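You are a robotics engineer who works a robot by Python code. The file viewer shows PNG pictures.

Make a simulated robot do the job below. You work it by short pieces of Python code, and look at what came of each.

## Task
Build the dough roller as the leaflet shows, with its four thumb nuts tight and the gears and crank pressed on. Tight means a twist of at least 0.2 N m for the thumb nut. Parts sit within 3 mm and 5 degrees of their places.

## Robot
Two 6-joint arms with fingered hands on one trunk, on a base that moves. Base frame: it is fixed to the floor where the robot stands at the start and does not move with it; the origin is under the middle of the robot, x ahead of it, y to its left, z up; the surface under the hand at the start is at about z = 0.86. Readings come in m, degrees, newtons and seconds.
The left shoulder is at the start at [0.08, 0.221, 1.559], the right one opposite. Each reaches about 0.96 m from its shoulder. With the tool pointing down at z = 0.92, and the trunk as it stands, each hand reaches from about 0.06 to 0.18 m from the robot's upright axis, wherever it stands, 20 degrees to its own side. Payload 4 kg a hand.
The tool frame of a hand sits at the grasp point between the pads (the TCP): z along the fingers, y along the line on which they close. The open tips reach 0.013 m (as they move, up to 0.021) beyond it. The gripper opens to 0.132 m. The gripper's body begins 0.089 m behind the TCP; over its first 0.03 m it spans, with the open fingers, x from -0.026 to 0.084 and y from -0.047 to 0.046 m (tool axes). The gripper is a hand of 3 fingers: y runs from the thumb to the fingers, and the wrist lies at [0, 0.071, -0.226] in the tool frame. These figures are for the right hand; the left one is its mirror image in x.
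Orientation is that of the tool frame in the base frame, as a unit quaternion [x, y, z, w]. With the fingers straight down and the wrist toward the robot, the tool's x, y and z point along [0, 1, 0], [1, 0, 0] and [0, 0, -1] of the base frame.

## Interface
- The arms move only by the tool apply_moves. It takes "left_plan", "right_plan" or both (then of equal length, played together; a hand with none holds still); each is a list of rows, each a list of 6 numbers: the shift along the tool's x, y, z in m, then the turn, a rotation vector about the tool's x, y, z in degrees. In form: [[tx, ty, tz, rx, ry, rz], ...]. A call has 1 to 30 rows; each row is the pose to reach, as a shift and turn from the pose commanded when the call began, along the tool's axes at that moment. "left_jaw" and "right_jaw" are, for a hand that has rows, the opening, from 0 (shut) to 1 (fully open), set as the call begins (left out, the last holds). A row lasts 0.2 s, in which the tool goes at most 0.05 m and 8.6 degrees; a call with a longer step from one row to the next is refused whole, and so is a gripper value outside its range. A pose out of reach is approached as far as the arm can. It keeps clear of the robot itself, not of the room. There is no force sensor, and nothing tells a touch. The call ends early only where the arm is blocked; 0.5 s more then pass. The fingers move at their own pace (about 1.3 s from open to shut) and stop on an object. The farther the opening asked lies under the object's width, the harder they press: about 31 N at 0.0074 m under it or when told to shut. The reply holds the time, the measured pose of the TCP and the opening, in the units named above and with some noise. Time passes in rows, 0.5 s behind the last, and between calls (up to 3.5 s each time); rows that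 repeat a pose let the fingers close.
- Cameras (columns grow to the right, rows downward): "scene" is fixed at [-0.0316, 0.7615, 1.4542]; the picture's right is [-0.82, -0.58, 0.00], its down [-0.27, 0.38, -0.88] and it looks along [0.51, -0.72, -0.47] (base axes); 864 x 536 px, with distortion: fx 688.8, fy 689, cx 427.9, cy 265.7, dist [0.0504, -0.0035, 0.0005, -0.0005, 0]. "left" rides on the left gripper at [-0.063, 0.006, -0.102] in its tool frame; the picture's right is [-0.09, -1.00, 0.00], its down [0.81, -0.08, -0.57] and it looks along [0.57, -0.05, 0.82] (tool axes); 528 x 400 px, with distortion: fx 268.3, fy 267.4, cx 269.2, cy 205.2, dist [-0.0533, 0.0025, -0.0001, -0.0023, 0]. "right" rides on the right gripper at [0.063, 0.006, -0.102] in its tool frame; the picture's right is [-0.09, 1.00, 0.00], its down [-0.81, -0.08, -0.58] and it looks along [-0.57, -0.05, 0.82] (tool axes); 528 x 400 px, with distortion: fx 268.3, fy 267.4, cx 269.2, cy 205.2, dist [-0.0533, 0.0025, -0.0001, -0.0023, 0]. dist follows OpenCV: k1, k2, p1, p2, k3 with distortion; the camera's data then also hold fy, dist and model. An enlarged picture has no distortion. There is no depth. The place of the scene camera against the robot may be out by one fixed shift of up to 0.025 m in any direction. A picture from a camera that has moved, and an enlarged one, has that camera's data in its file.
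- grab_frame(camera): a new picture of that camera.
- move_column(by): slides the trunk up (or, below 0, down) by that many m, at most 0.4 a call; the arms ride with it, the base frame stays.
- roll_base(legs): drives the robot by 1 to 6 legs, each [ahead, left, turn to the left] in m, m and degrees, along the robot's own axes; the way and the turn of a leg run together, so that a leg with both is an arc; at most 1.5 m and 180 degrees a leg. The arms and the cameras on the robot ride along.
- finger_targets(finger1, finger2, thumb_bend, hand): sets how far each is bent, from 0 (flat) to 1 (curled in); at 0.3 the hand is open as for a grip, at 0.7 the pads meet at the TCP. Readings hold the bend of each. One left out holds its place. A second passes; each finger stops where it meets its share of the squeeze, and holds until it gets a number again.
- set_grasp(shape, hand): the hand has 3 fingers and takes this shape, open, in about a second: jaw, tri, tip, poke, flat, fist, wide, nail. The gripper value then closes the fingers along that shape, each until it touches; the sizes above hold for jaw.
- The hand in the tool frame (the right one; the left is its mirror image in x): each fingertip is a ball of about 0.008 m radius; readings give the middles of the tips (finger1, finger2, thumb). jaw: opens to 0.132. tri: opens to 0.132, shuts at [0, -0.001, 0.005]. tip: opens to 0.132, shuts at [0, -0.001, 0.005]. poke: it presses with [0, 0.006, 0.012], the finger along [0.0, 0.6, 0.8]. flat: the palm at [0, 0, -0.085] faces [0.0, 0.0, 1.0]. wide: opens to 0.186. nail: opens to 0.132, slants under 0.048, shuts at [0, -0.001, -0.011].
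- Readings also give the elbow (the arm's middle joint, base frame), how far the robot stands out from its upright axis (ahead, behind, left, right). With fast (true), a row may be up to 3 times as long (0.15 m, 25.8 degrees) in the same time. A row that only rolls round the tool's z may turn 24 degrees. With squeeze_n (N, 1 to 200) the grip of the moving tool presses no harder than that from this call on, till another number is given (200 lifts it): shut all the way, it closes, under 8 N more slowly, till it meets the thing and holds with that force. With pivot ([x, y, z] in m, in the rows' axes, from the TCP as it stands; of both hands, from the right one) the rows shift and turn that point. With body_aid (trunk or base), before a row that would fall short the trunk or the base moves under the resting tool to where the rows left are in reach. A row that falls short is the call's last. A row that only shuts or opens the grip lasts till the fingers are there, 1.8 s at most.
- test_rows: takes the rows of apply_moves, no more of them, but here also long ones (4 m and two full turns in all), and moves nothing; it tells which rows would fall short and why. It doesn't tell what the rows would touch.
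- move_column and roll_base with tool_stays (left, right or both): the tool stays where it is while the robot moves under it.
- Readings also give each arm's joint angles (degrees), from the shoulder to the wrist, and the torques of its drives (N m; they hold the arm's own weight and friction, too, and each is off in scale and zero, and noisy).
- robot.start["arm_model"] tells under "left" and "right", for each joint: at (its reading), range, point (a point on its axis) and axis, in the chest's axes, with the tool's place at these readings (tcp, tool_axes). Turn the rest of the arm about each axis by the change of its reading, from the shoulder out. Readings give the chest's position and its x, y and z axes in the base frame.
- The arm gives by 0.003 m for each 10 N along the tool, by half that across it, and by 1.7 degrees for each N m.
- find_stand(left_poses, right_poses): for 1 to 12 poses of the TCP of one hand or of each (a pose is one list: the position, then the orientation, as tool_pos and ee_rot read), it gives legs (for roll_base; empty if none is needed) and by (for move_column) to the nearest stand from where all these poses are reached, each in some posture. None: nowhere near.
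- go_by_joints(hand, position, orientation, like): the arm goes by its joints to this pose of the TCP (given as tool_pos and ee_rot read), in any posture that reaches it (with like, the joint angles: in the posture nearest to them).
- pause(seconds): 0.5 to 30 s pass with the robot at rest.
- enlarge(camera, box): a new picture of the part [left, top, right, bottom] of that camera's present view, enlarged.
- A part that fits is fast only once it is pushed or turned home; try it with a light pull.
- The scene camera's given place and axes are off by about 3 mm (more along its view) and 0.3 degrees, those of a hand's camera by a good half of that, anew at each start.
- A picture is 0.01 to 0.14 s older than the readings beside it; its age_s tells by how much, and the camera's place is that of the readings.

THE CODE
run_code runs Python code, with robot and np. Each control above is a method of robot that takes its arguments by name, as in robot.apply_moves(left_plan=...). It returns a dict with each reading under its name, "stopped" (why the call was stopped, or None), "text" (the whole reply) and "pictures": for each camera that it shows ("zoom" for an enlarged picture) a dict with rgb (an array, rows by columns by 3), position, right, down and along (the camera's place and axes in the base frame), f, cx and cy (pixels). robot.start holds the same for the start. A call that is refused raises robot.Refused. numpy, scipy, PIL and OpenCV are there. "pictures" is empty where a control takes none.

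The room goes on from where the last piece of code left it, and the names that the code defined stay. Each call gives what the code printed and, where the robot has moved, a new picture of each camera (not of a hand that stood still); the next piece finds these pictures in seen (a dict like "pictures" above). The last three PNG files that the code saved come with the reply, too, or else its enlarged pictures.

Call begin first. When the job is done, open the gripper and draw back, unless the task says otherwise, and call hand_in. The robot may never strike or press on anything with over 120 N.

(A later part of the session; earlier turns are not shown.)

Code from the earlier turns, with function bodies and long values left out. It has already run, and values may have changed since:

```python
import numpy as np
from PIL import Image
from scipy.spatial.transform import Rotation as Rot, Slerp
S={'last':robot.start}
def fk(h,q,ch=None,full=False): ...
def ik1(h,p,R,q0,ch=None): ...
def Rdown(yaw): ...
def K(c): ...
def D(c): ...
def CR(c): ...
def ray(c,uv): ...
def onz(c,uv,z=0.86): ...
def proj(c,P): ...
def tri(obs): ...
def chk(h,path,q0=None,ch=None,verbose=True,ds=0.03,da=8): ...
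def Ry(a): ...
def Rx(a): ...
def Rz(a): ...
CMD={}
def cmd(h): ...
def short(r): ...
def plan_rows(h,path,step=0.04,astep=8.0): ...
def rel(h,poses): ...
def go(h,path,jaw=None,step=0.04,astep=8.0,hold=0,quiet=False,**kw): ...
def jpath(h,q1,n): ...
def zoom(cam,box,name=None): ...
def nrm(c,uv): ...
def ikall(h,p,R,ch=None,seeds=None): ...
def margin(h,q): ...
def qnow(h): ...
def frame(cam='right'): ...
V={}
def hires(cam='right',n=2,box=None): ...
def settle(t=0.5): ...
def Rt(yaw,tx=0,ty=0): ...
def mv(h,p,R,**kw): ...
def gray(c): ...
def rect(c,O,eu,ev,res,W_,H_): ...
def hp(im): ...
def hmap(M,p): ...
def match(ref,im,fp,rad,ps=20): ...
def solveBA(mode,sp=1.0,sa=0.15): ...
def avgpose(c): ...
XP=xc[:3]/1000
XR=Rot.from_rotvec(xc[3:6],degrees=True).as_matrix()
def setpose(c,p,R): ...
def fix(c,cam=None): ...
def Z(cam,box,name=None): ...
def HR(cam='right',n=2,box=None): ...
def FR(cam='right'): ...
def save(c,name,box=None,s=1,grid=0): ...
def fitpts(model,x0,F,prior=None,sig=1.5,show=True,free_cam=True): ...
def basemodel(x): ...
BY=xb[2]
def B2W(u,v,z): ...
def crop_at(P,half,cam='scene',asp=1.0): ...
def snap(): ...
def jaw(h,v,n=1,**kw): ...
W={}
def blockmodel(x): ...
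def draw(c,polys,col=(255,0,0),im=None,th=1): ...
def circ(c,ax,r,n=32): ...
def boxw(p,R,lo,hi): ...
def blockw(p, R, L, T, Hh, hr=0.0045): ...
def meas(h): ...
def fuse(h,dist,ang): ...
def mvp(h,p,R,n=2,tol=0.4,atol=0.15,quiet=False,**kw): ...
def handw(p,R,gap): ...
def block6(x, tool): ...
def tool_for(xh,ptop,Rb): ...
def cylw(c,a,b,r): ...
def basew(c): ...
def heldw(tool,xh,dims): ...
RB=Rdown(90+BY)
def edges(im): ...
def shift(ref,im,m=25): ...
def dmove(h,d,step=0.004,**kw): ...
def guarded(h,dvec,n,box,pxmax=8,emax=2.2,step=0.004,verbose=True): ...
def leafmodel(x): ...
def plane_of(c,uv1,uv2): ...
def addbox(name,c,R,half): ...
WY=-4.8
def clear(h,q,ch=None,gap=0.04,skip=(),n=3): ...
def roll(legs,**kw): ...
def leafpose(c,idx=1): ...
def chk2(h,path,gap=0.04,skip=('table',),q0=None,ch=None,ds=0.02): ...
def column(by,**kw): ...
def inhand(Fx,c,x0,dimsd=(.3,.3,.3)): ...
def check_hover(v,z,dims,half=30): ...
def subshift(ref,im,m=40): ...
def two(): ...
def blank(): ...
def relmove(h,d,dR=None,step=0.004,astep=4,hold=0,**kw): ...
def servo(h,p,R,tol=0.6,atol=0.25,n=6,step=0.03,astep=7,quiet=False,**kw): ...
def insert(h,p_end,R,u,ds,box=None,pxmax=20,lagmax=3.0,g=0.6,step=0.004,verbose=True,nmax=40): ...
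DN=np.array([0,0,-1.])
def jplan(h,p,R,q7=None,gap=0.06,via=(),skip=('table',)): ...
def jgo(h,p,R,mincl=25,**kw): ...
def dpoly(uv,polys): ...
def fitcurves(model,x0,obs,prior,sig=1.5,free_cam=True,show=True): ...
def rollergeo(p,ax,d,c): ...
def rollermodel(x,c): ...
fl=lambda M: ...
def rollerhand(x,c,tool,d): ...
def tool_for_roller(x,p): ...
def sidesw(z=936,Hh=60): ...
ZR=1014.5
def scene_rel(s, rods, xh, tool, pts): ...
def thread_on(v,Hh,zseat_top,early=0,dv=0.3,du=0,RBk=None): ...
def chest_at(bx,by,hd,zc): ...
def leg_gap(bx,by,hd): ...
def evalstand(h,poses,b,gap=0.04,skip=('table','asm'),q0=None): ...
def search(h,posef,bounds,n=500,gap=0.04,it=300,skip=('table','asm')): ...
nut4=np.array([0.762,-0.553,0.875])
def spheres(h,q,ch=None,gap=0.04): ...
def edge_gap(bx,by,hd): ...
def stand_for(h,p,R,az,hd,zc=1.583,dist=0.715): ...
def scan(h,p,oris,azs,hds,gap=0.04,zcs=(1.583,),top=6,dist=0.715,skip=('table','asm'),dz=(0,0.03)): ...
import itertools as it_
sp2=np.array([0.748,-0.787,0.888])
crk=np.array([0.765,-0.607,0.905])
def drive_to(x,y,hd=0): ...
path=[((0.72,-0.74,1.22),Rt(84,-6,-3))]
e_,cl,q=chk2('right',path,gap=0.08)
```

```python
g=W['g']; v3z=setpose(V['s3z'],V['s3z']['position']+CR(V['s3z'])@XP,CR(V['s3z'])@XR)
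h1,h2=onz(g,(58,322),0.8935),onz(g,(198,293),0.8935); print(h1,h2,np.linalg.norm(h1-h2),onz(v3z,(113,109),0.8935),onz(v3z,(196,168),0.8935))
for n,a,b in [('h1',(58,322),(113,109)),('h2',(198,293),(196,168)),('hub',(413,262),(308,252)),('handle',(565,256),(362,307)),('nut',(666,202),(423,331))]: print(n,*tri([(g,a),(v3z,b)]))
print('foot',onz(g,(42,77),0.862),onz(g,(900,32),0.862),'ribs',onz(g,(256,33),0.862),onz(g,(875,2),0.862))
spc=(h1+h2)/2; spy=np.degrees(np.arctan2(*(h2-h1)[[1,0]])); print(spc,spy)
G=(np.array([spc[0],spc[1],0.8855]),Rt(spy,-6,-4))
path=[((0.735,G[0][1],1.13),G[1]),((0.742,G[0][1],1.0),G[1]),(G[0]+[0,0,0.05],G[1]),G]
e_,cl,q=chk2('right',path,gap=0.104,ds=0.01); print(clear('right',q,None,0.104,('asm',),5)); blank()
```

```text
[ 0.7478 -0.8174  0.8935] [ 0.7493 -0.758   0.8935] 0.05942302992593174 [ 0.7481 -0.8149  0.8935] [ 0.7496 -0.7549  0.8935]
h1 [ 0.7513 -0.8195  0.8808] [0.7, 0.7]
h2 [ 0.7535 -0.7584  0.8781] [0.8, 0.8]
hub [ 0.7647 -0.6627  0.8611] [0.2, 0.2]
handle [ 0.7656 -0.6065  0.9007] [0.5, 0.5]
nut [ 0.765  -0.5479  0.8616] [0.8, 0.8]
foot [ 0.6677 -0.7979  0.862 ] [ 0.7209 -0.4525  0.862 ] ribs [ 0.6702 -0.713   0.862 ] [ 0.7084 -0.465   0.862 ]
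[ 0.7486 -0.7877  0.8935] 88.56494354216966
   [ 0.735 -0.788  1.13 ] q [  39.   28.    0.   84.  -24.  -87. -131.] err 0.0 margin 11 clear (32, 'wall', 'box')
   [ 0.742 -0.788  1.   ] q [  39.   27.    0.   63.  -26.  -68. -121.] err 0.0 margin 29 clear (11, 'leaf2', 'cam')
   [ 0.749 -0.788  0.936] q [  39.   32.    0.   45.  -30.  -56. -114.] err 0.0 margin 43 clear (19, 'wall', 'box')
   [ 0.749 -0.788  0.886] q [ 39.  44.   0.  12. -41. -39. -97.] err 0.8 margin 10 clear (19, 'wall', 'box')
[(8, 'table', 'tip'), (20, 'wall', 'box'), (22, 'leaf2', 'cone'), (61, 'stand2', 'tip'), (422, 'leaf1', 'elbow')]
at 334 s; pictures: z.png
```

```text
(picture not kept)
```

```python
column(-0.011)
path=[((0.735,-0.83,1.16),G[1]),((0.74,-0.825,0.99),G[1]),(G[0]+[-0.002,0,0.05],G[1])]
e_,cl,q=chk2('right',path+[G],gap=0.104,ds=0.01)
if e_<0.5 and cl>15:
    CMD['right']=meas('right'); go('right',path[:1],jaw=0.8,step=0.02); servo('right',*path[0],n=1)
    go('right',path[1:],step=0.012); servo('right',*path[-1],n=2)
    c=Z('right',[130,40,400,244]); Image.fromarray(draw(c,blockw(spc,Rz(spy),0.084,0.018,0.034))).save('a.png')
    save(crop_at([0.68,-0.75,1.13],50),'b.png')
```

```text
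column None [] [0.2262, -0.1733, 1.5717] [-0.824, 0.016]
   [ 0.735 -0.83   1.16 ] q [  43.   35.    0.   80.  -22.  -88. -135.] err 0.0 margin 11 clear (29, 'wall', 'box')
   [ 0.74  -0.825  0.99 ] q [  42.   32.    0.   55.  -26.  -64. -123.] err 0.0 margin 28 clear (24, 'wall', 'box')
   [ 0.747 -0.788  0.936] q [  39.   31.    0.   49.  -29.  -58. -115.] err 0.0 margin 47 clear (21, 'wall', 'box')
   [ 0.749 -0.788  0.886] q [  39.   39.    0.   24.  -36.  -44. -104.] err 0.0 margin 22 clear (14, 'leaf2', 'tube')
at 335 s; pictures: scene, right, left
```

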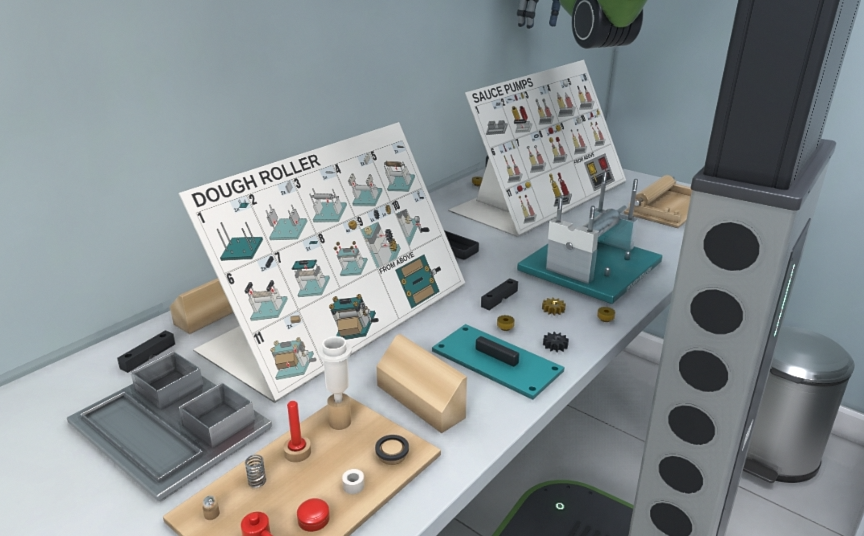

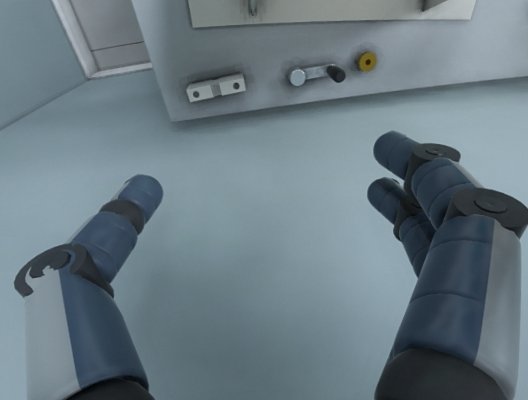

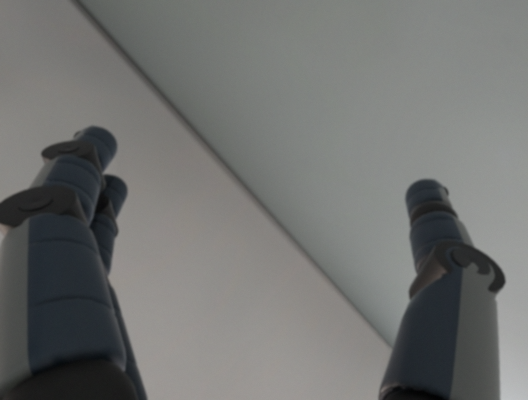

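```python
CMD['right']=meas('right'); go('right',path[:1],jaw=0.8,step=0.02); servo('right',*path[0],n=1)
go('right',path[1:],step=0.012); servo('right',*path[-1],n=2)
c=Z('right',[130,40,400,244]); Image.fromarray(draw(c,blockw(spc,Rz(spy),0.084,0.018,0.034))).save('a.png')
save(crop_at([0.68,-0.75,1.13],50),'b.png')
```

```text
right at [ 0.7337 -0.8303  1.1619] err mm [-1.3 -0.3  1.9] deg [-0.1 -0.2 -0. ] gap 0.1064 q [43.3, 34.0, 0.0, 81.1, -22.1, -88.4, -135.1]
right at [ 0.7363 -0.828   1.1583] off [ 1.3  2.  -1.7] 0.19 n 1 gap 0.1064 q [43.0, 33.9, 0.0, 80.9, -22.2, -88.1, -134.7]
right at [ 0.7457 -0.7867  0.9361] err mm [-0.9  1.   0.6] deg [ 0.1  0.2 -0.1] gap 0.1064 q [39.2, 29.7, 0.0, 50.3, -28.5, -58.4, -116.0]
right at [ 0.7464 -0.7876  0.9372] off [-0.1  0.1  1.7] 0.19 n 2 gap 0.1064 q [39.0, 30.0, 0.0, 49.8, -28.6, -58.2, -115.7]
at 343 s; pictures: scene, right, a.png, b.png
```

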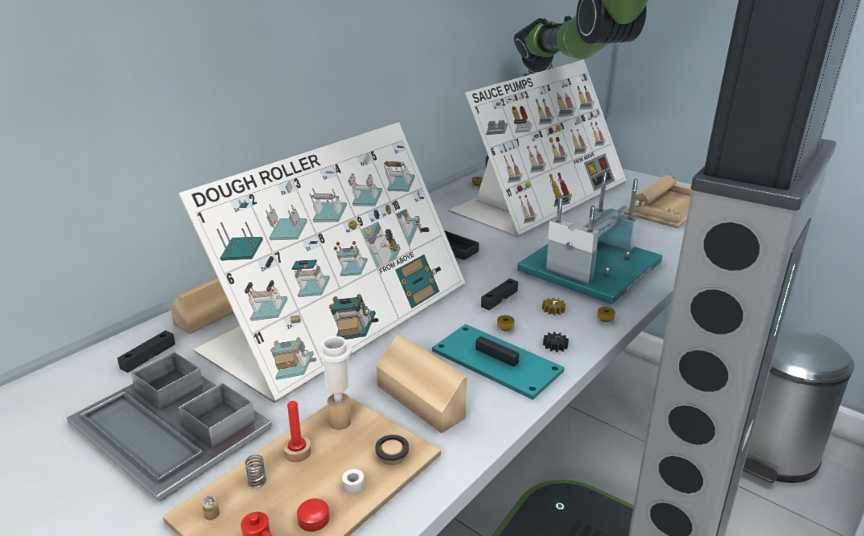

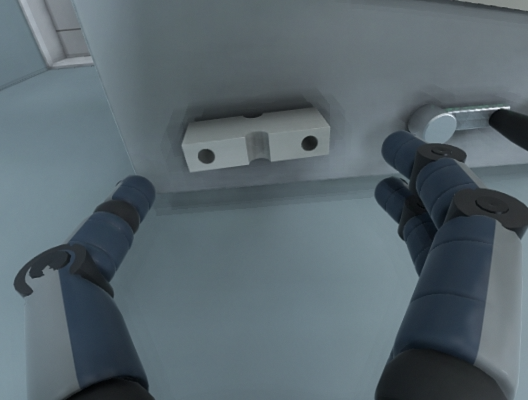

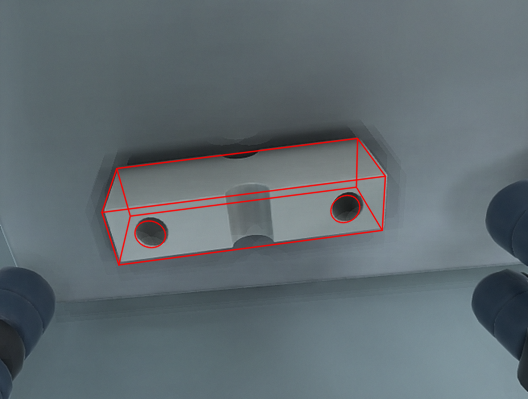

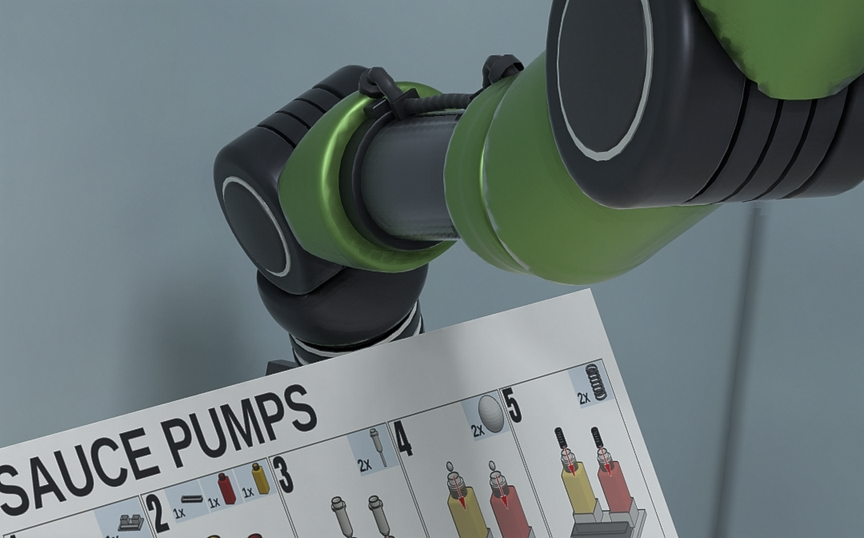

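```python
LBOX=[470,60,600,140]; LREF=zoom('scene',LBOX)['rgb'][220:,100:750]
def leafmoved():
    s=shift(LREF,zoom('scene',LBOX)['rgb'][220:,100:750],12); return s
def down_watch(G,steps):
    for dz in steps:
        if not insert('right',G[0]+[0,0,dz],G[1],DN,0.006,verbose=False,lagmax=5): return False
        lm=leafmoved(); print(dz,((meas('right')[0]-G[0])*1000).round(1),'leaf',lm,clear('right',qnow('right'),None,S['last']['right_finger_gap'],('table','asm'),2),qnow('right'))
        if max(abs(lm[0]),abs(lm[1]))>1: return False
    return True
ok=down_watch(G,(0.03,0.015,0.006,0))
save(crop_at([0.68,-0.72,1.12],40),'b.png',(100,50,800,450))
if ok:
    print(jaw('right',0,squeeze_n=12)); settle(); print(S['last']['right_fingertips'])
    relmove('right',[0,0,0.03],step=0.005); print(S['last']['right_finger_gap'])
```

```text
0.03 [ 0.1 -1.  29.6] leaf (0, 0, 1.0) [(22, 'leaf2', 'tube'), (23, 'wall', 'box')] [  38.9   32.     0.    42.7  -30.5  -53.8 -112.4]
0.015 [-0.4 -0.2 14.4] leaf (0, 0, 1.0) [(15, 'leaf2', 'tube'), (22, 'wall', 'box')] [  38.9   34.2    0.    36.2  -32.1  -49.9 -110. ]
0.006 [-0.4 -0.6  5.7] leaf (0, 0, 1.0) [(12, 'leaf2', 'tube'), (22, 'wall', 'box')] [  39.1   35.8    0.    31.8  -33.1  -47.5 -107.7]
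0 [-0.2  0.3 -0.1] leaf (0, 0, 1.0) [(9, 'leaf2', 'tube'), (23, 'wall', 'box')] [  39.    36.7    0.    28.8  -34.6  -45.6 -105.8]
0.0708
[[0.0123, 0.0453, 0.0052], [-0.0118, 0.0438, 0.0047], [0.0, -0.0435, 0.0045]]
0.0705
at 355 s; pictures: scene, right, b.png
```

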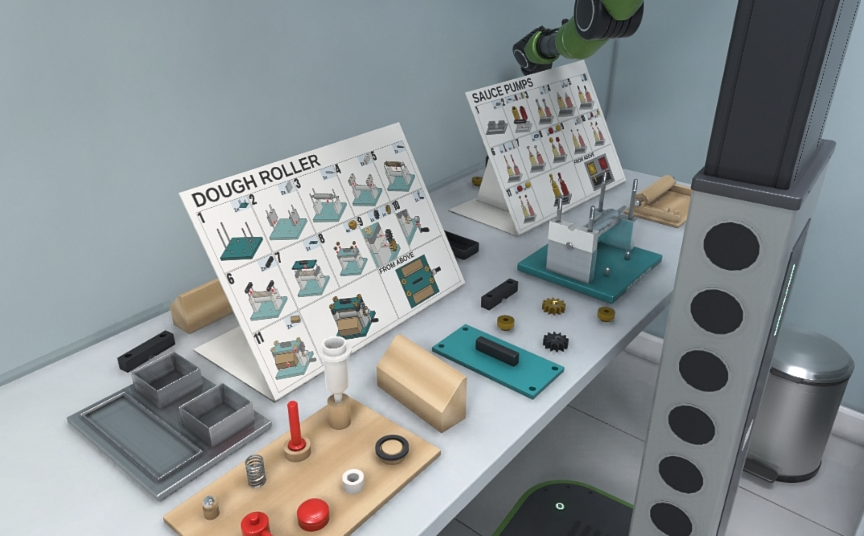

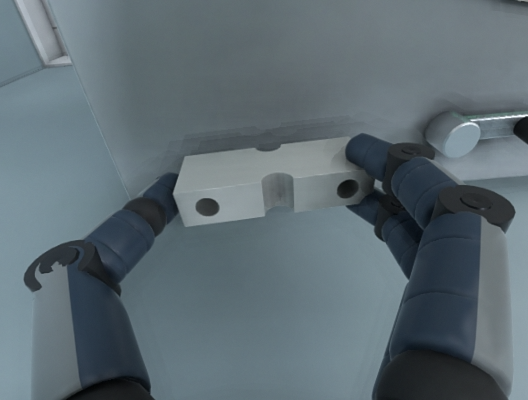

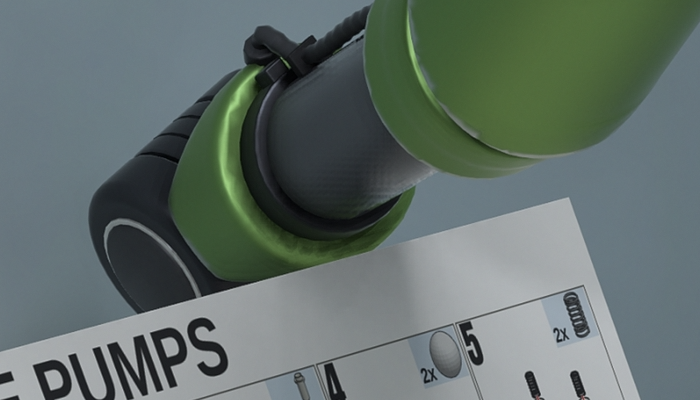

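```python
a_=Z('right',[150,100,430,250]); settle(3); b_=Z('right',[150,100,430,250]); print(shift(a_['rgb'][80:300,30:450],b_['rgb'][80:300,30:450],10),S['last']['right_finger_gap'])
p,R=b_['tool']; Image.fromarray(draw(b_,[circ(p+R.apply(t),p+R.apply(t)-b_['position'],0.008) for t in S['last']['right_fingertips']])).save('a.png')
```

```text
(0, 0, 0.99) 0.0705
at 358 s; pictures: scene, a.png
```

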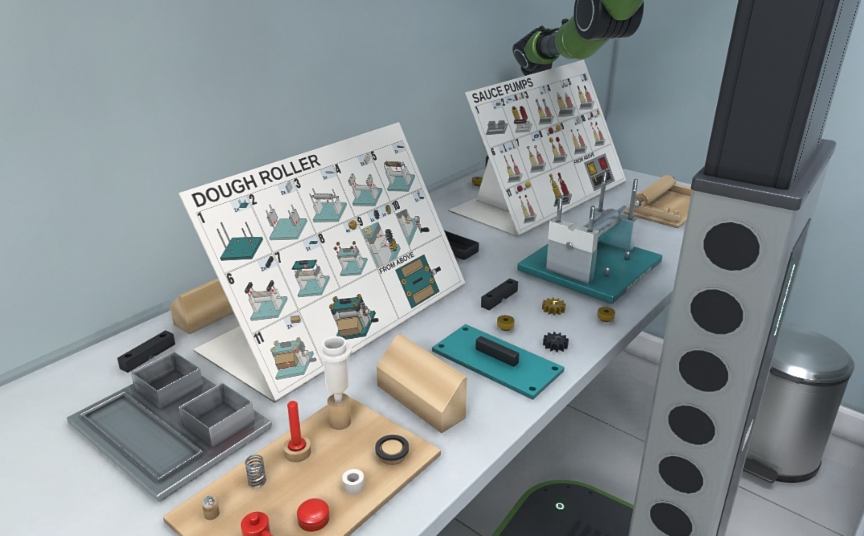

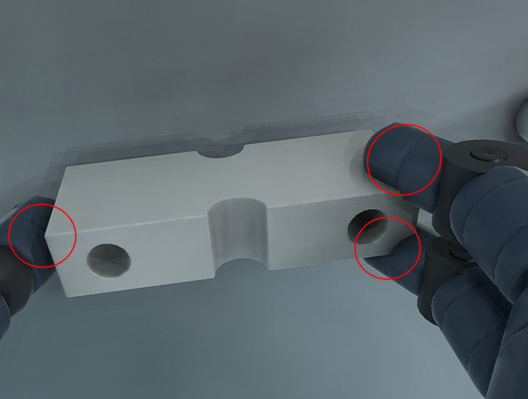

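```python
addbox('plate',B2W(0,0,868),Rz(BY),[0.095,0.1,0.008])
addbox('btray',[0.652,-0.218,0.87],Rz(0),[0.08,0.026,0.011])
CMD['right']=meas('right'); go('right',[(G[0]+[-0.002,0,0.05],G[1]),((0.74,-0.825,0.99),G[1]),((0.735,-0.83,1.19),G[1])],step=0.012)
print(leafmoved())
PL_=(np.array([0.552,-0.285,0.8865]),Rt(170,-6,-4))
path=[((0.62,-0.70,1.21),Rt(90,-6,-15)),((0.55,-0.45,1.15),Rt(130,-6,-12)),((0.545,-0.285,1.08),Rt(168,-6,-6)),(PL_[0]+[0,0,0.04],PL_[1]),PL_]
e_,cl,q=chk2('right',path,gap=0.09)
Image.fromarray(Z('right',[150,100,430,250])['rgb']).save('a.png')
```

```text
right at [ 0.7348 -0.8309  1.1922] err mm [-0.2 -0.9  2.2] deg [-0.1  0.4  0.3] gap 0.0705 q [43.1, 36.3, 0.0, 82.8, -22.4, -92.2, -137.1]
(0, 0, 1.0)
   [ 0.62 -0.7   1.21] q [  45.   10.    0.  127.  -15. -102. -138.] err 0.0 margin 13 clear (48, 'wall', 'box')
   [ 0.55 -0.45  1.15] q [  15.  -22.    0.  147.  -10.  -91. -145.] err 5.4 margin 0 clear (56, 'leaf2', 'tip')
   [ 0.545 -0.285  1.08 ] q [ -26.  -23.    0.  136.  -16.  -82. -142.] err 2.7 margin 0 clear (54, 'leaf2', 'fing')
   [ 0.552 -0.285  0.926] q [ -27.  -23.    0.  110.  -20.  -59. -136.] err 0.0 margin 14 clear (49, 'plate', 'tip')
   [ 0.552 -0.285  0.886] q [ -27.  -22.    0.  103.  -21.  -53. -133.] err 0.0 margin 37 clear (19, 'plate', 'fing')
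at 364 s; pictures: scene, right, a.png
```

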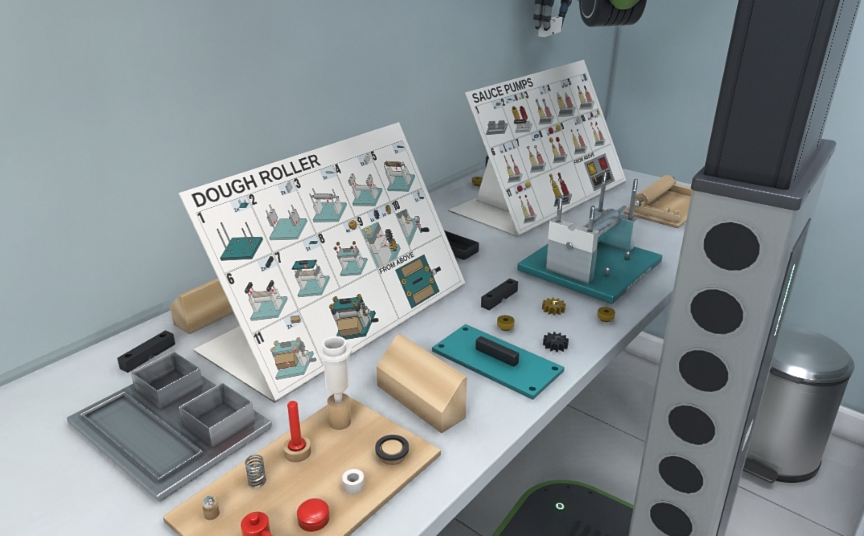

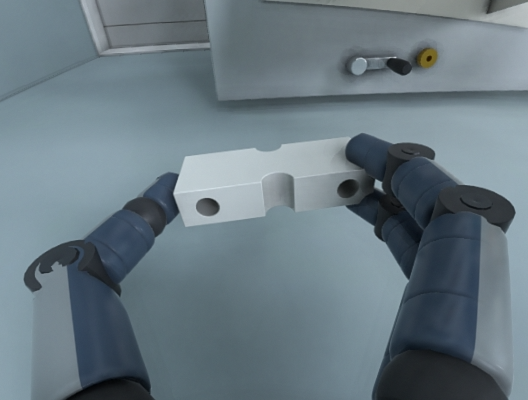

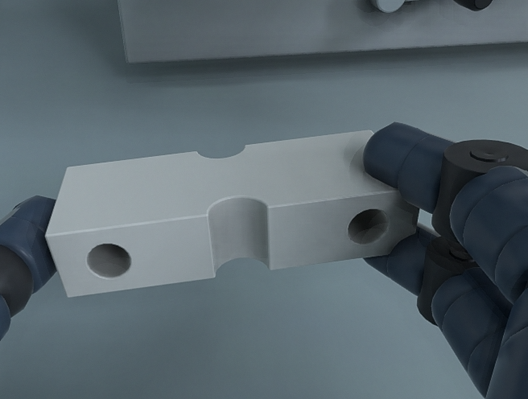

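```python
c=Z('right',[150,100,430,250])
Fx={'tBR':[(c,(47,235))],'tBL':[(c,(67,297))],'bBR':[(c,(67,168))],'bFR':[(c,(372,130))],'hB':[(c,(109,260))],'hF':[(c,(368,226))]}
xh=fitpts(lambda x:block6(x,c['tool']),[0,4,-8,0,0,90,83.3,17.7,33.5],Fx,prior=np.array([9,9,9,15,15,15,.2,.2,.2]),free_cam=False)
print(Rot.from_rotvec(xh[3:6],degrees=True).as_matrix().round(3))
CMD['right']=meas('right'); go('right',path[:1],step=0.02)
drive_to(0.10,-0.175)
PL_=tool_for(xh,(0.555,-0.287,0.8935),Rdown(80))
print(PL_[0],PL_[1].as_matrix().round(2))
path=[((0.50,-0.45,1.15),Rt(130,-6,-12)),((0.545,-0.285,1.08),PL_[1]),(PL_[0]+[0,0,0.03],PL_[1])]
e_,cl,q=chk2('right',path+[PL_],gap=0.1)
if e_<0.5 and cl>10:
    CMD['right']=meas('right'); go('right',path,step=0.02,astep=6); servo('right',*path[-1],n=2)
    insert('right',*PL_,DN,0.005,lagmax=2.5)
save(crop_at(PL_[0],40),'a.png',(100,50,800,538))
```

```text
fit [ 0.7   6.49 -6.93  5.75 -4.07 90.24 83.35 17.66 33.44] 
 sd [0.37 0.28 0.48 0.72 0.75 0.44 0.19 0.19 0.2 ] rms px 0.72 cam shifts [[0.0, 0.0, 0.0]]
[[-0.005 -1.     0.019]
 [ 0.994 -0.007 -0.109]
 [ 0.109  0.018  0.994]]
right at [ 0.623  -0.6982  1.2087] err mm [ 3.   1.8 -1.3] deg [-0.2 -0.1 -0.1] gap 0.0705 q [44.8, 10.0, 0.0, 126.9, -14.7, -102.0, -137.7]
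edge 0.172 leg 0.325
None [] [0.1019, -0.1743, 0.1] [0.583, 0.29, 0.464, 0.605] [0.1105, -0.1744, 1.5724]
[ 0.5608 -0.2871  0.8859] [[-0.17 -0.98 -0.1 ]
 [-0.99  0.17  0.04]
 [-0.02  0.11 -0.99]]
   [ 0.5  -0.45  1.15] q [  11.  -12.    0.  140.  -13.  -94. -142.] err 0.0 margin 7 clear (111, 'leaf2', 'fing')
   [ 0.545 -0.285  1.08 ] q [ -20.   -4.    0.  120.  -15.  -86. -153.] err 0.0 margin 9 clear (60, 'leaf2', 'fing')
   [ 0.561 -0.287  0.916] q [ -19.   -5.    0.   93.  -17.  -59. -146.] err 0.0 margin 20 clear (43, 'leaf2', 'cam')
   [ 0.561 -0.287  0.886] q [ -19.   -4.    0.   87.  -18.  -54. -144.] err 0.0 margin 27 clear (23, 'plate', 'fing')
right at [ 0.5577 -0.2863  0.9159] err mm [-3.1  0.8 -0. ] deg [ 0.2 -0.1 -0. ] gap 0.0705 q [-18.8, -5.5, 0.0, 94.0, -17.2, -58.6, -146.0]
right at [ 0.56   -0.2881  0.917 ] off [-0.7 -1.   1.1] 0.36 n 2 gap 0.0705 q [-18.5, -4.9, 0.0, 93.6, -17.1, -59.2, -146.5]
  rem 25.8 lat [-0.1  0.9  0. ] lag -0.3 slip (0, 0) [6.86, 7.73]
  rem 21.4 lat [ 0.4 -1.2  0. ] lag 0.4 slip (0, 0) [5.94, 7.12]
  rem 16.8 lat [ 0.4 -0.4  0. ] lag 0.8 slip (0, 0) [6.44, 7.0]
  rem 11.8 lat [-0.3  0.5  0. ] lag 0.7 slip (0, 0) [6.22, 7.71]
  rem 6.2 lat [ 0.6 -1.4  0. ] lag 0.2 slip (0, 0) [7.02, 7.35]
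  rem 1.9 lat [0.5 1.  0. ] lag 0.8 slip (0, 0) [6.46, 7.43]
  rem -0.4 lat [-0.2 -0.   0. ] lag 0.7 slip (0, 0) [7.23, 7.36]
at 383 s; pictures: scene, right, left, a.png
```

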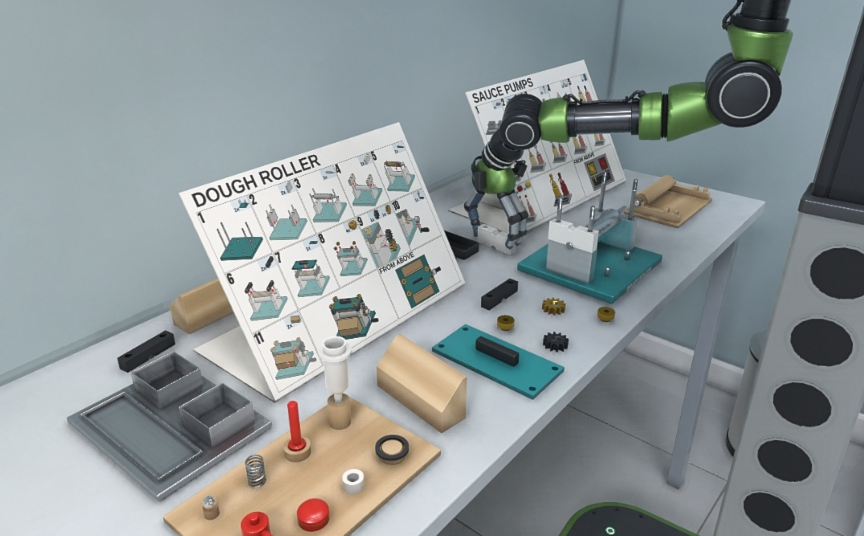

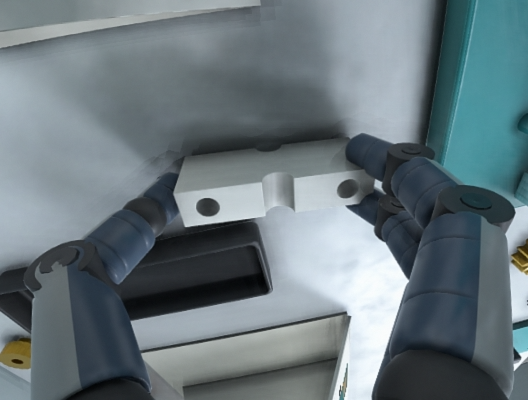

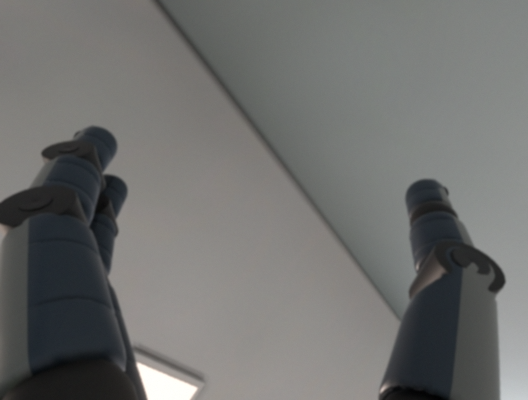

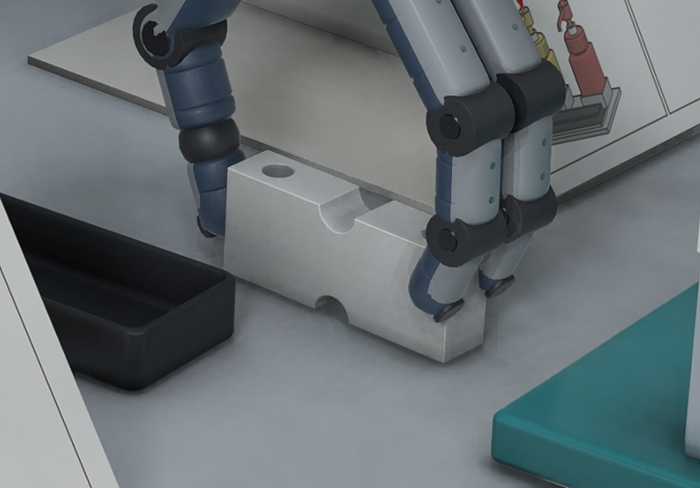

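```python
relmove('right',[0,0,-0.0012]); print(S['last']['right_joint torques'])
for v in (0.58,0.64,0.70,0.78,0.88): print(jaw('right',v),end=' ')
settle(); relmove('right',[0,0,0.06],step=0.008)
c=Z('right',[130,20,400,224],'a.png'); W['h']=c
```

```text
[1.92, 5.76, -1.83, 6.09, -0.5, 0.49, -0.43]
0.0754 0.0867 0.0947 0.1051 0.1168
at 390 s; pictures: scene, right, a.png
```

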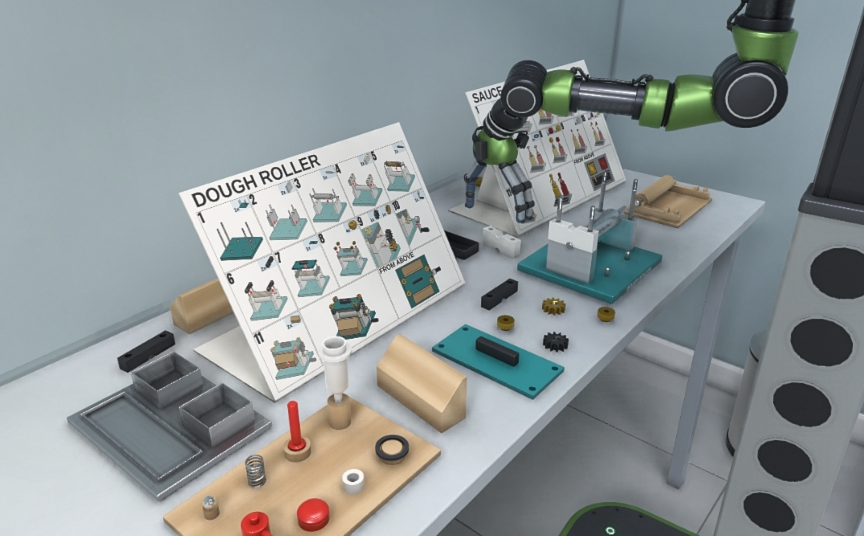

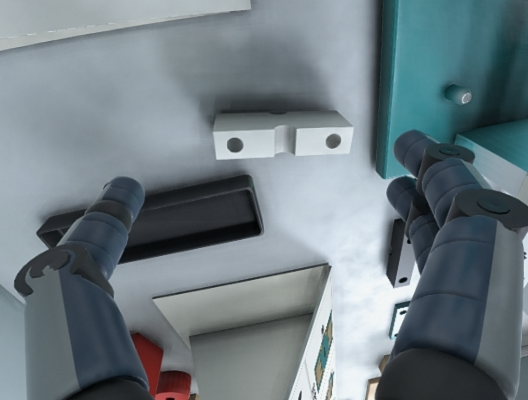

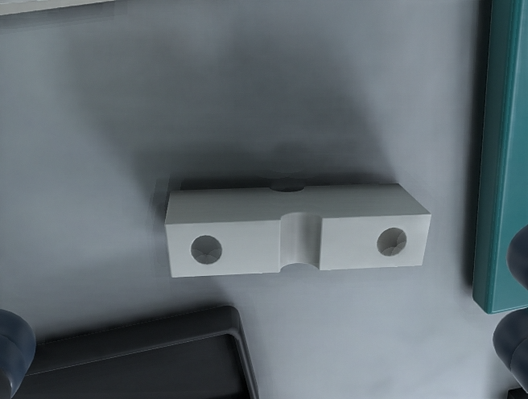

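```python
h1,h2=onz(W['h'],(206,249),0.8935),onz(W['h'],(392,242),0.8935); spc=(h1+h2)/2; spy=np.degrees(np.arctan2(*(h1-h2)[[1,0]])); print(spc,spy,np.linalg.norm(h1-h2))
CMD['right']=meas('right'); go('right',[((0.54,-0.29,1.09),Rt(160,0,-5)),((0.54,-0.42,1.17),Rt(125,0,-8))],jaw=0.28)
drive_to(0.01,0.10)
G=(spc-[0,0,0.0065],Rdown(spy+90))
path=[((0.53,-0.28,1.06),Rdown(100)),(G[0]+[0,0,0.04],G[1])]
e_,cl,q=chk2('right',path+[G],gap=0.036)
if e_<0.5 and cl>8:
    CMD['right']=meas('right'); go('right',path,step=0.025); servo('right',*path[-1],n=2)
    c=Z('right',[170,40,370,240]); Image.fromarray(draw(c,blockw(spc,Rz(spy),0.084,0.018,0.034))).save('a.png')
```

```text
[ 0.5423 -0.2833  0.8935] -15.122161684599373 0.05989950811643424
right at [ 0.5395 -0.4186  1.1695] err mm [-0.5  1.4 -0.5] deg [-0.1 -0.2  0.2] gap 0.0361 q [-3.0, -5.0, 0.0, 136.6, -29.7, -100.2, -132.9]
edge 0.285 leg 0.6
None [] [0.0124, 0.095, 0.4] [0.58, 0.29, 0.466, 0.311] [0.0166, 0.0967, 1.5715]
   [ 0.53 -0.28  1.06] q [  12.    9.    0.  100.  -37.  -92. -119.] err 0.0 margin 13 clear (88, 'asm', 'tip')
   [ 0.542 -0.283  0.927] q [ 11.  16.   0.  69. -40. -89. -83.] err 0.0 margin 24 clear (38, 'btray', 'tip')
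   [ 0.542 -0.283  0.887] q [ 11.  18.   0.  59. -40. -83. -78.] err 0.0 margin 28 clear (8, 'btray', 'fing')
at 395 s; pictures: scene, right, left
```

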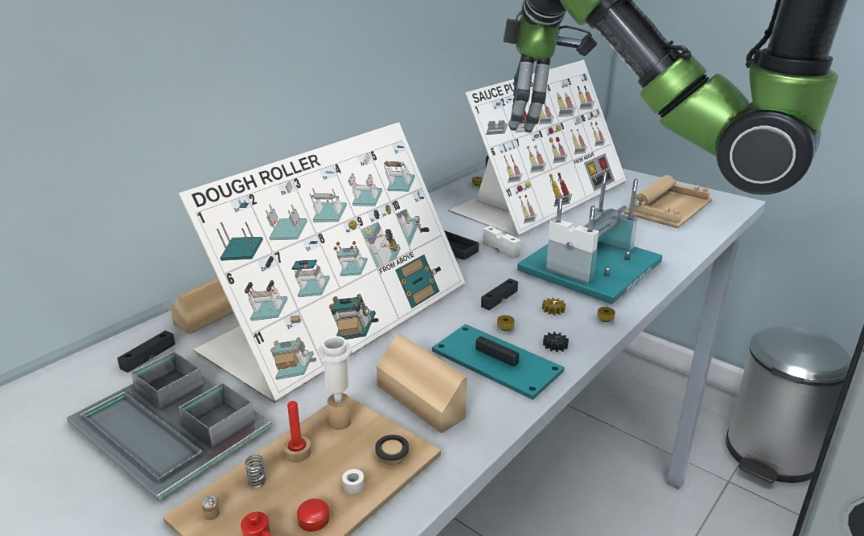

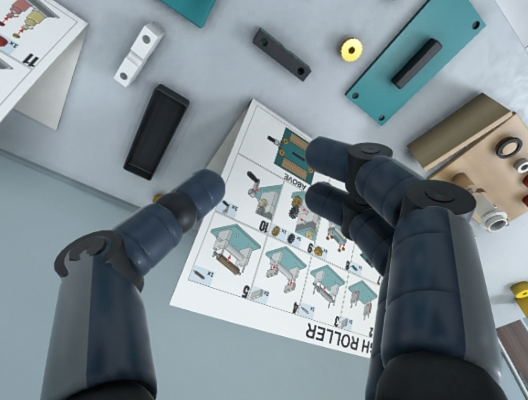

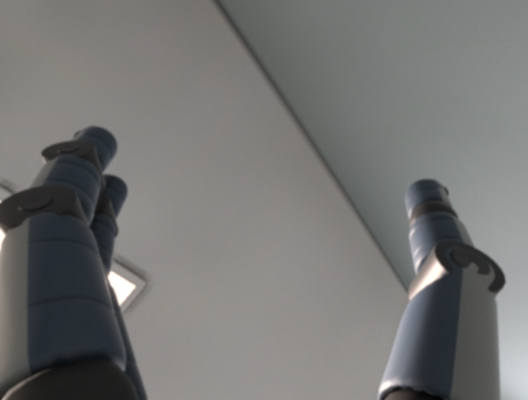

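```python
tc=onz(W['h'],(240,307),0.879); print(tc, G[1].inv().apply(tc-G[0]))
CMD['right']=meas('right'); go('right',path,step=0.025); servo('right',*path[-1],n=2)
if abs(G[1].inv().apply(tc-G[0])[0])>0.026:
    insert('right',*G,DN,0.01,verbose=False,lagmax=4,step=0.005)
    print(jaw('right',0,squeeze_n=15)); settle()
    relmove('right',[0,0,0.02],step=0.005)
    Tsp=tool_for([0,0,-7,0,0,0],B2W(0,-80,ZR+34+18),RB)
    path=[((0.53,-0.29,1.065),Rdown(85)),Tsp]
    e_,cl,q=chk2('right',path,gap=0.018)
    if e_<0.5:
        go('right',path,step=0.025); servo('right',*Tsp,n=3)
        c2=HR('right',2,(170,0,370,300)); s1=crop_at(B2W(0,-80,1035),30); save(c2,'a.png',(100,100,350,700)); save(s1,'b.png')
```

```text
[ 0.5686 -0.26    0.879 ] [-0.0193  0.0293  0.008 ]
right at [ 0.5415 -0.2816  0.926 ] err mm [-0.8  1.7 -1. ] deg [ 0.2 -0.   0.1] gap 0.0361 q [11.5, 15.1, 0.0, 70.3, -39.7, -88.7, -83.9]
right at [ 0.5419 -0.2829  0.927 ] off [-0.3  0.4  0. ] 0.14 n 2 gap 0.0361 q [11.5, 15.2, 0.0, 70.0, -39.8, -88.7, -84.0]
at 400 s; pictures: scene, right
```

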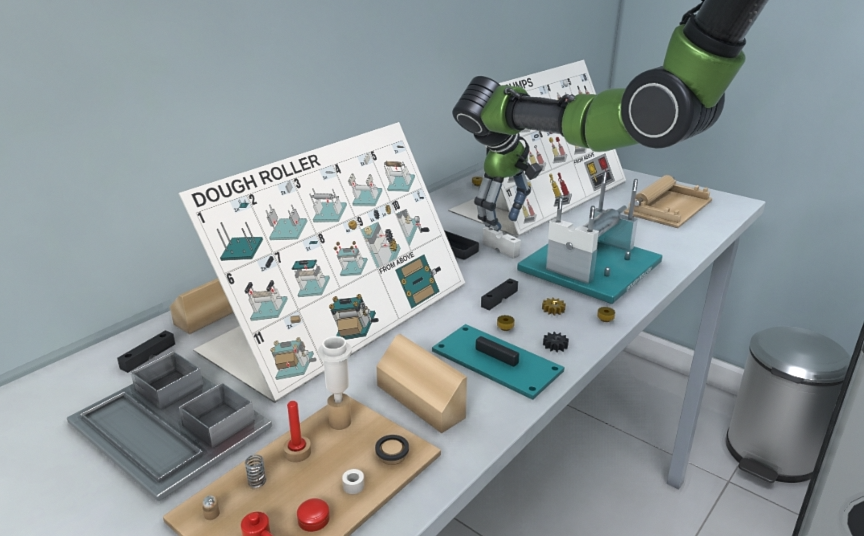

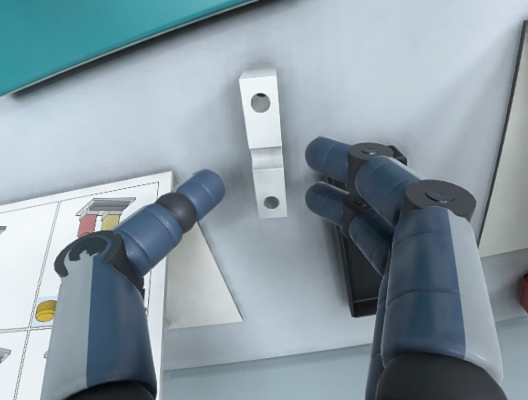

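```python
G=(G[0]+G[1].apply([0.007,0.0003,0]),G[1])
servo('right',G[0]+[0,0,0.03],G[1],jaw=0.205,n=2)
insert('right',*G,DN,0.006,verbose=False,lagmax=4,step=0.005); print((meas('right')[0]-G[0])*1000)
print(jaw('right',0,squeeze_n=15)); settle()
relmove('right',[0,0,0.02],step=0.005)
Tsp=tool_for([-7,0,-7,0,0,0],B2W(0,-80,ZR+34+18),RB)
path=[((0.53,-0.29,1.065),Rdown(85)),Tsp]
e_,cl,q=chk2('right',path,gap=0.018)
if e_<0.5:
    go('right',path,step=0.025); servo('right',*Tsp,n=3)
    c2=HR('right',2,(170,0,370,300)); s1=crop_at(B2W(0,-80,1035),30); save(c2,'a.png',(100,120,350,720)); save(s1,'b.png')
```

```text
right at [ 0.5356 -0.2807  0.9179] off [-0.   0.4  0.9] 0.12 n 2 gap 0.0262 q [11.4, 14.3, 0.0, 69.6, -39.8, -87.8, -83.0]
[-0.4646 -0.441   0.4627]
0.0143
   [ 0.53  -0.29   1.065] q [  12.   12.    0.   97.  -40. -100. -108.] err 0.0 margin 15 clear (30, 'asm', 'cam')
   [ 0.36  -0.394  1.06 ] q [  36.   -5.    0.  117.  -33.  -88. -127.] err 0.0 margin 15 clear (33, 'asm', 'tip')
right at [ 0.3565 -0.3943  1.0585] err mm [-3.2 -0.7 -1. ] deg [ 0.1 -0.2 -0. ] gap 0.0134 q [37.5, -5.7, 0.0, 117.2, -32.6, -87.7, -128.1]
right at [ 0.3596 -0.3936  1.0593] off [-0.   0.  -0.2] 0.56 n 3 gap 0.0134 q [36.8, -5.3, 0.0, 116.9, -33.1, -87.8, -128.2]
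at 414 s; pictures: scene, right, a.png, b.png
```

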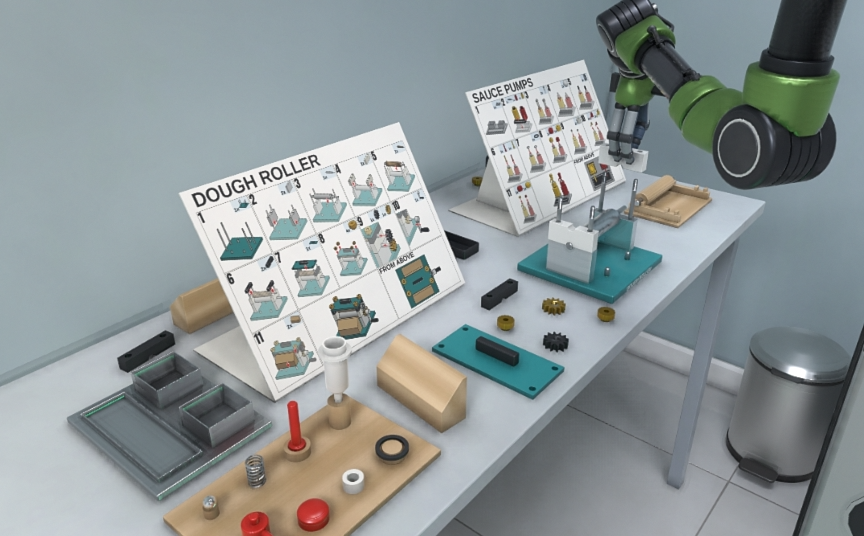

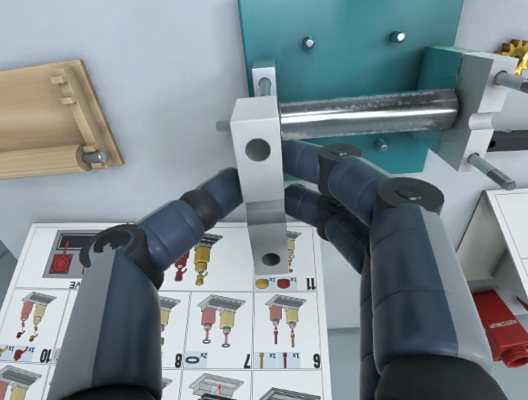

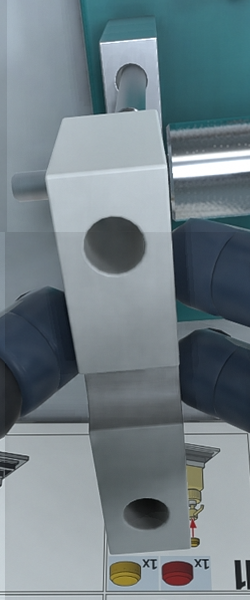

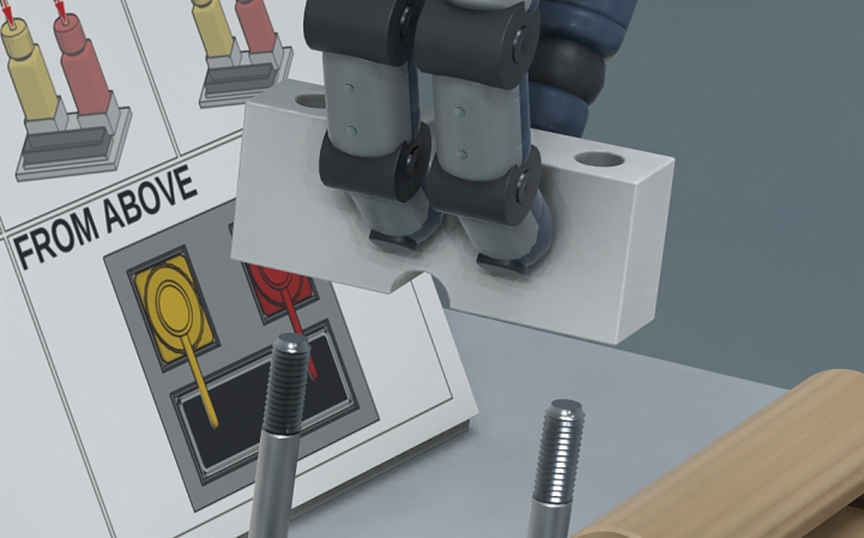

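```python
F3={'tFR':[(c2,(145,296)),(s1,(675,157))],'tFL':[(c2,(266,286)),(s1,(637,184))],'bFR':[(c2,(162,238)),(s1,(654,316))],'bFL':[(c2,(260,229)),(s1,(616,344))],
'tBR':[(c2,(208,674)),(s1,(290,79))],'tBL':[(c2,(290,668)),(s1,(245,101))],'hF':[(c2,(215,365)),(s1,(599,159))],'hB':[(c2,(246,633))],'bBL':[(s1,(232,259))]}
xh=inhand(F3,c2,[-7,0,-7,0,0,0,83.4,17.6,33.5])
scene_rel(s1,[((30,-80),(293,339)),((-30,-80),(567,405))],xh,c2['tool'],F3)
ok=thread_on(-80,34,970,early=5,dv=-0.1,du=0.3)
if ok:
    jaw('right',0.22); settle(); p,R=meas('right'); relmove('right',[0,0,1.07-p[2]],step=0.015)
save(crop_at(B2W(0,-80,955),30),'a.png',(100,0,800,538))
```

```text
fit [-7.54 -0.3  -5.84  1.25  0.54  0.57 83.15 17.8  33.24] 
 sd [0.43 0.42 0.51 0.34 0.14 0.16 0.19 0.17 0.18] rms px 0.92 cam shifts [[-0.0, -0.1, 0.0], [0.1, 0.3, -0.2]]
fit [-7.73 -0.25 -5.51  0.98  0.47  0.47 83.35 17.81 33.46] 
 sd [0.27 0.12 0.48 0.4  0.31 0.17 0.27 0.19 0.3 ] rms px 0.76 cam shifts [[0.0, 0.0, 0.0]]
scene residual mm: rods [ 0.59 -0.16] part [ 0.63 -0.8 ]
right at [ 0.3594 -0.3937  1.0552] off [ 0.2 -0.3  0.3] 0.16 n 2 gap 0.0141 q [37.8, -5.5, 0.0, 116.6, -31.4, -87.2, -128.4]
threaded True [ 0.714   0.5593 -0.7704]
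down True [-0.4625  0.1951 -0.4688] [1.79, 6.52, -1.85, 7.16, -0.35, 0.39, -0.2]
at 433 s; pictures: scene, right, a.png
```

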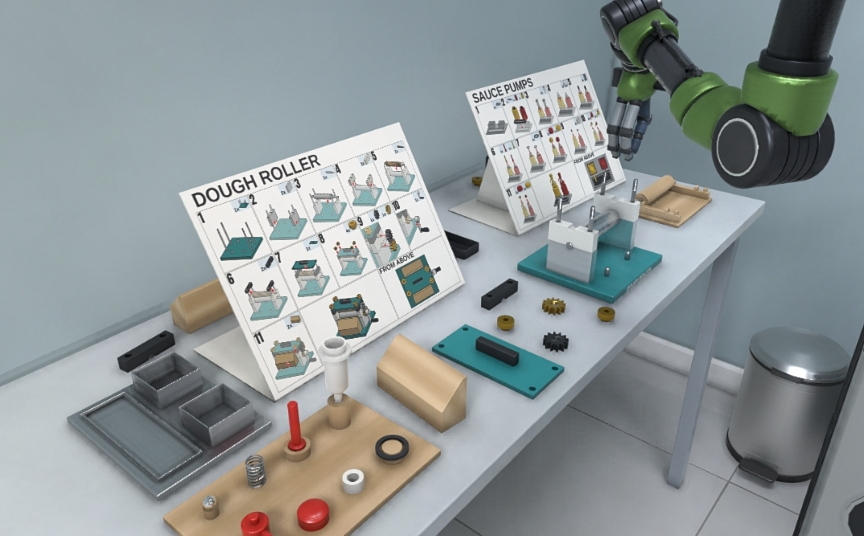

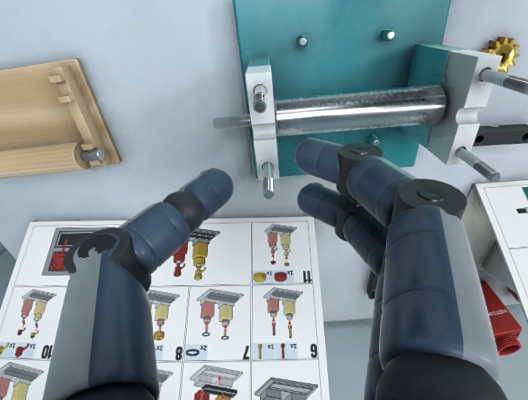

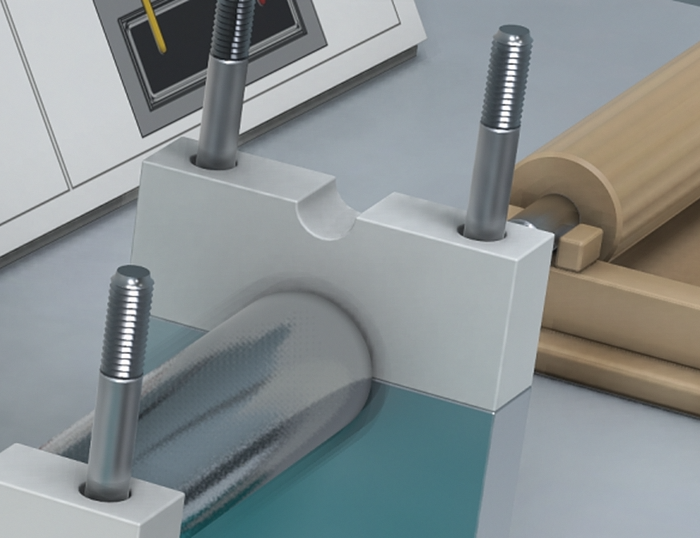

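```python
a,b,e,s=W['a'],W['b'],W['e'],W['es']
obs=[(a,'body',(120,403),(430,453)),(a,'rimS',(440,490)),(a,'rimL',(101,440)),(a,'endS',(486,496)),(a,'endL',(29,426)),(a,'sh',(465,481),(465,508)),
(e,'body',(70,195),(202,185),(182,640),(277,635)),(e,'rimS',(228,664)),(e,'rimL',(135,185)),(e,'sh',(88,80),(140,80),(222,675),(258,675)),(e,'step',(112,70)),(e,'thin',(82,25),(122,25)),(e,'endS',(242,696)),(e,'footL',(131,179)),
(s,'cS',(108,357)),(s,'body',(200,218),(300,149),(260,331),(380,245)),(s,'rimS',(145,268),(209,330))]
xr2=fitcurves(rollermodel,[381.2,-676.9,888.7,-4.64,0,140.3,15.8,6,21.1,22,38,4.9],obs,[3,3,.7,1,.1,.4,.2,.1,.4,.5,5,.2])
ax=Rz(xr2[3]).apply([0,1,0]); G=(xr2[:3]/1000-ax*0.005+[0,0,0.0032],Rdown(180+xr2[3]))
if jgo('right',(0.36,-0.66,1.08),Rdown(178),q7=110,via=[[40,10,0,120,-20,-85,-60],[50,15,0,115,10,-85,60]]):
    column(-0.07)
    e_,cl,_=chk2('right',[(G[0]+[0,0,0.045],G[1]),G],gap=0.046)
    if e_<0.5:
        servo('right',G[0]+[0,0,0.045],G[1],jaw=0.35,n=3)
        c=HR('right',2,(160,0,380,280)); Image.fromarray(draw(c,fl(rollermodel(xr2,c)))).save('a.png')
```

```text
fit [ 381.21 -676.5   889.17   -4.73    0.    140.78   15.63    5.96   20.67   21.64   38.38    4.64] 
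 sd [0.37 0.37 0.45 0.11 0.09 0.3  0.11 0.09 0.31 0.29 0.73 0.15] rms px 1.34 max 4.0 [[-0.1, -0.3, -0.2], [-0.0, 0.2, 0.1], [0.3, 0.2, -0.3]]
q1 [ 70.  31.   0.  71.  37. -85. 115.] margin 30 clear (51, 'asm', 'tip') range [ 0.36 -0.67  1.08] [ 0.55 -0.4   1.32] 45
column None [] [0.016, 0.0955, 1.5041] [-0.755, 0.085]
   [ 0.381 -0.681  0.937] q [ 69.  36.   0.  50.  38. -70. 108.] err 0.0 margin 32 clear (91, 'leaf2', 'fing')
   [ 0.381 -0.681  0.892] q [ 69.  40.   0.  35.  41. -62. 101.] err 0.0 margin 33 clear (68, 'leaf2', 'fing')
right at [ 0.3806 -0.681   0.9376] off [-0.2  0.5  0.2] 0.25 n 3 gap 0.0462 q [69.1, 36.3, 0.0, 50.1, 37.7, -70.7, 108.2]
at 448 s; pictures: scene, right, left, a.png
```

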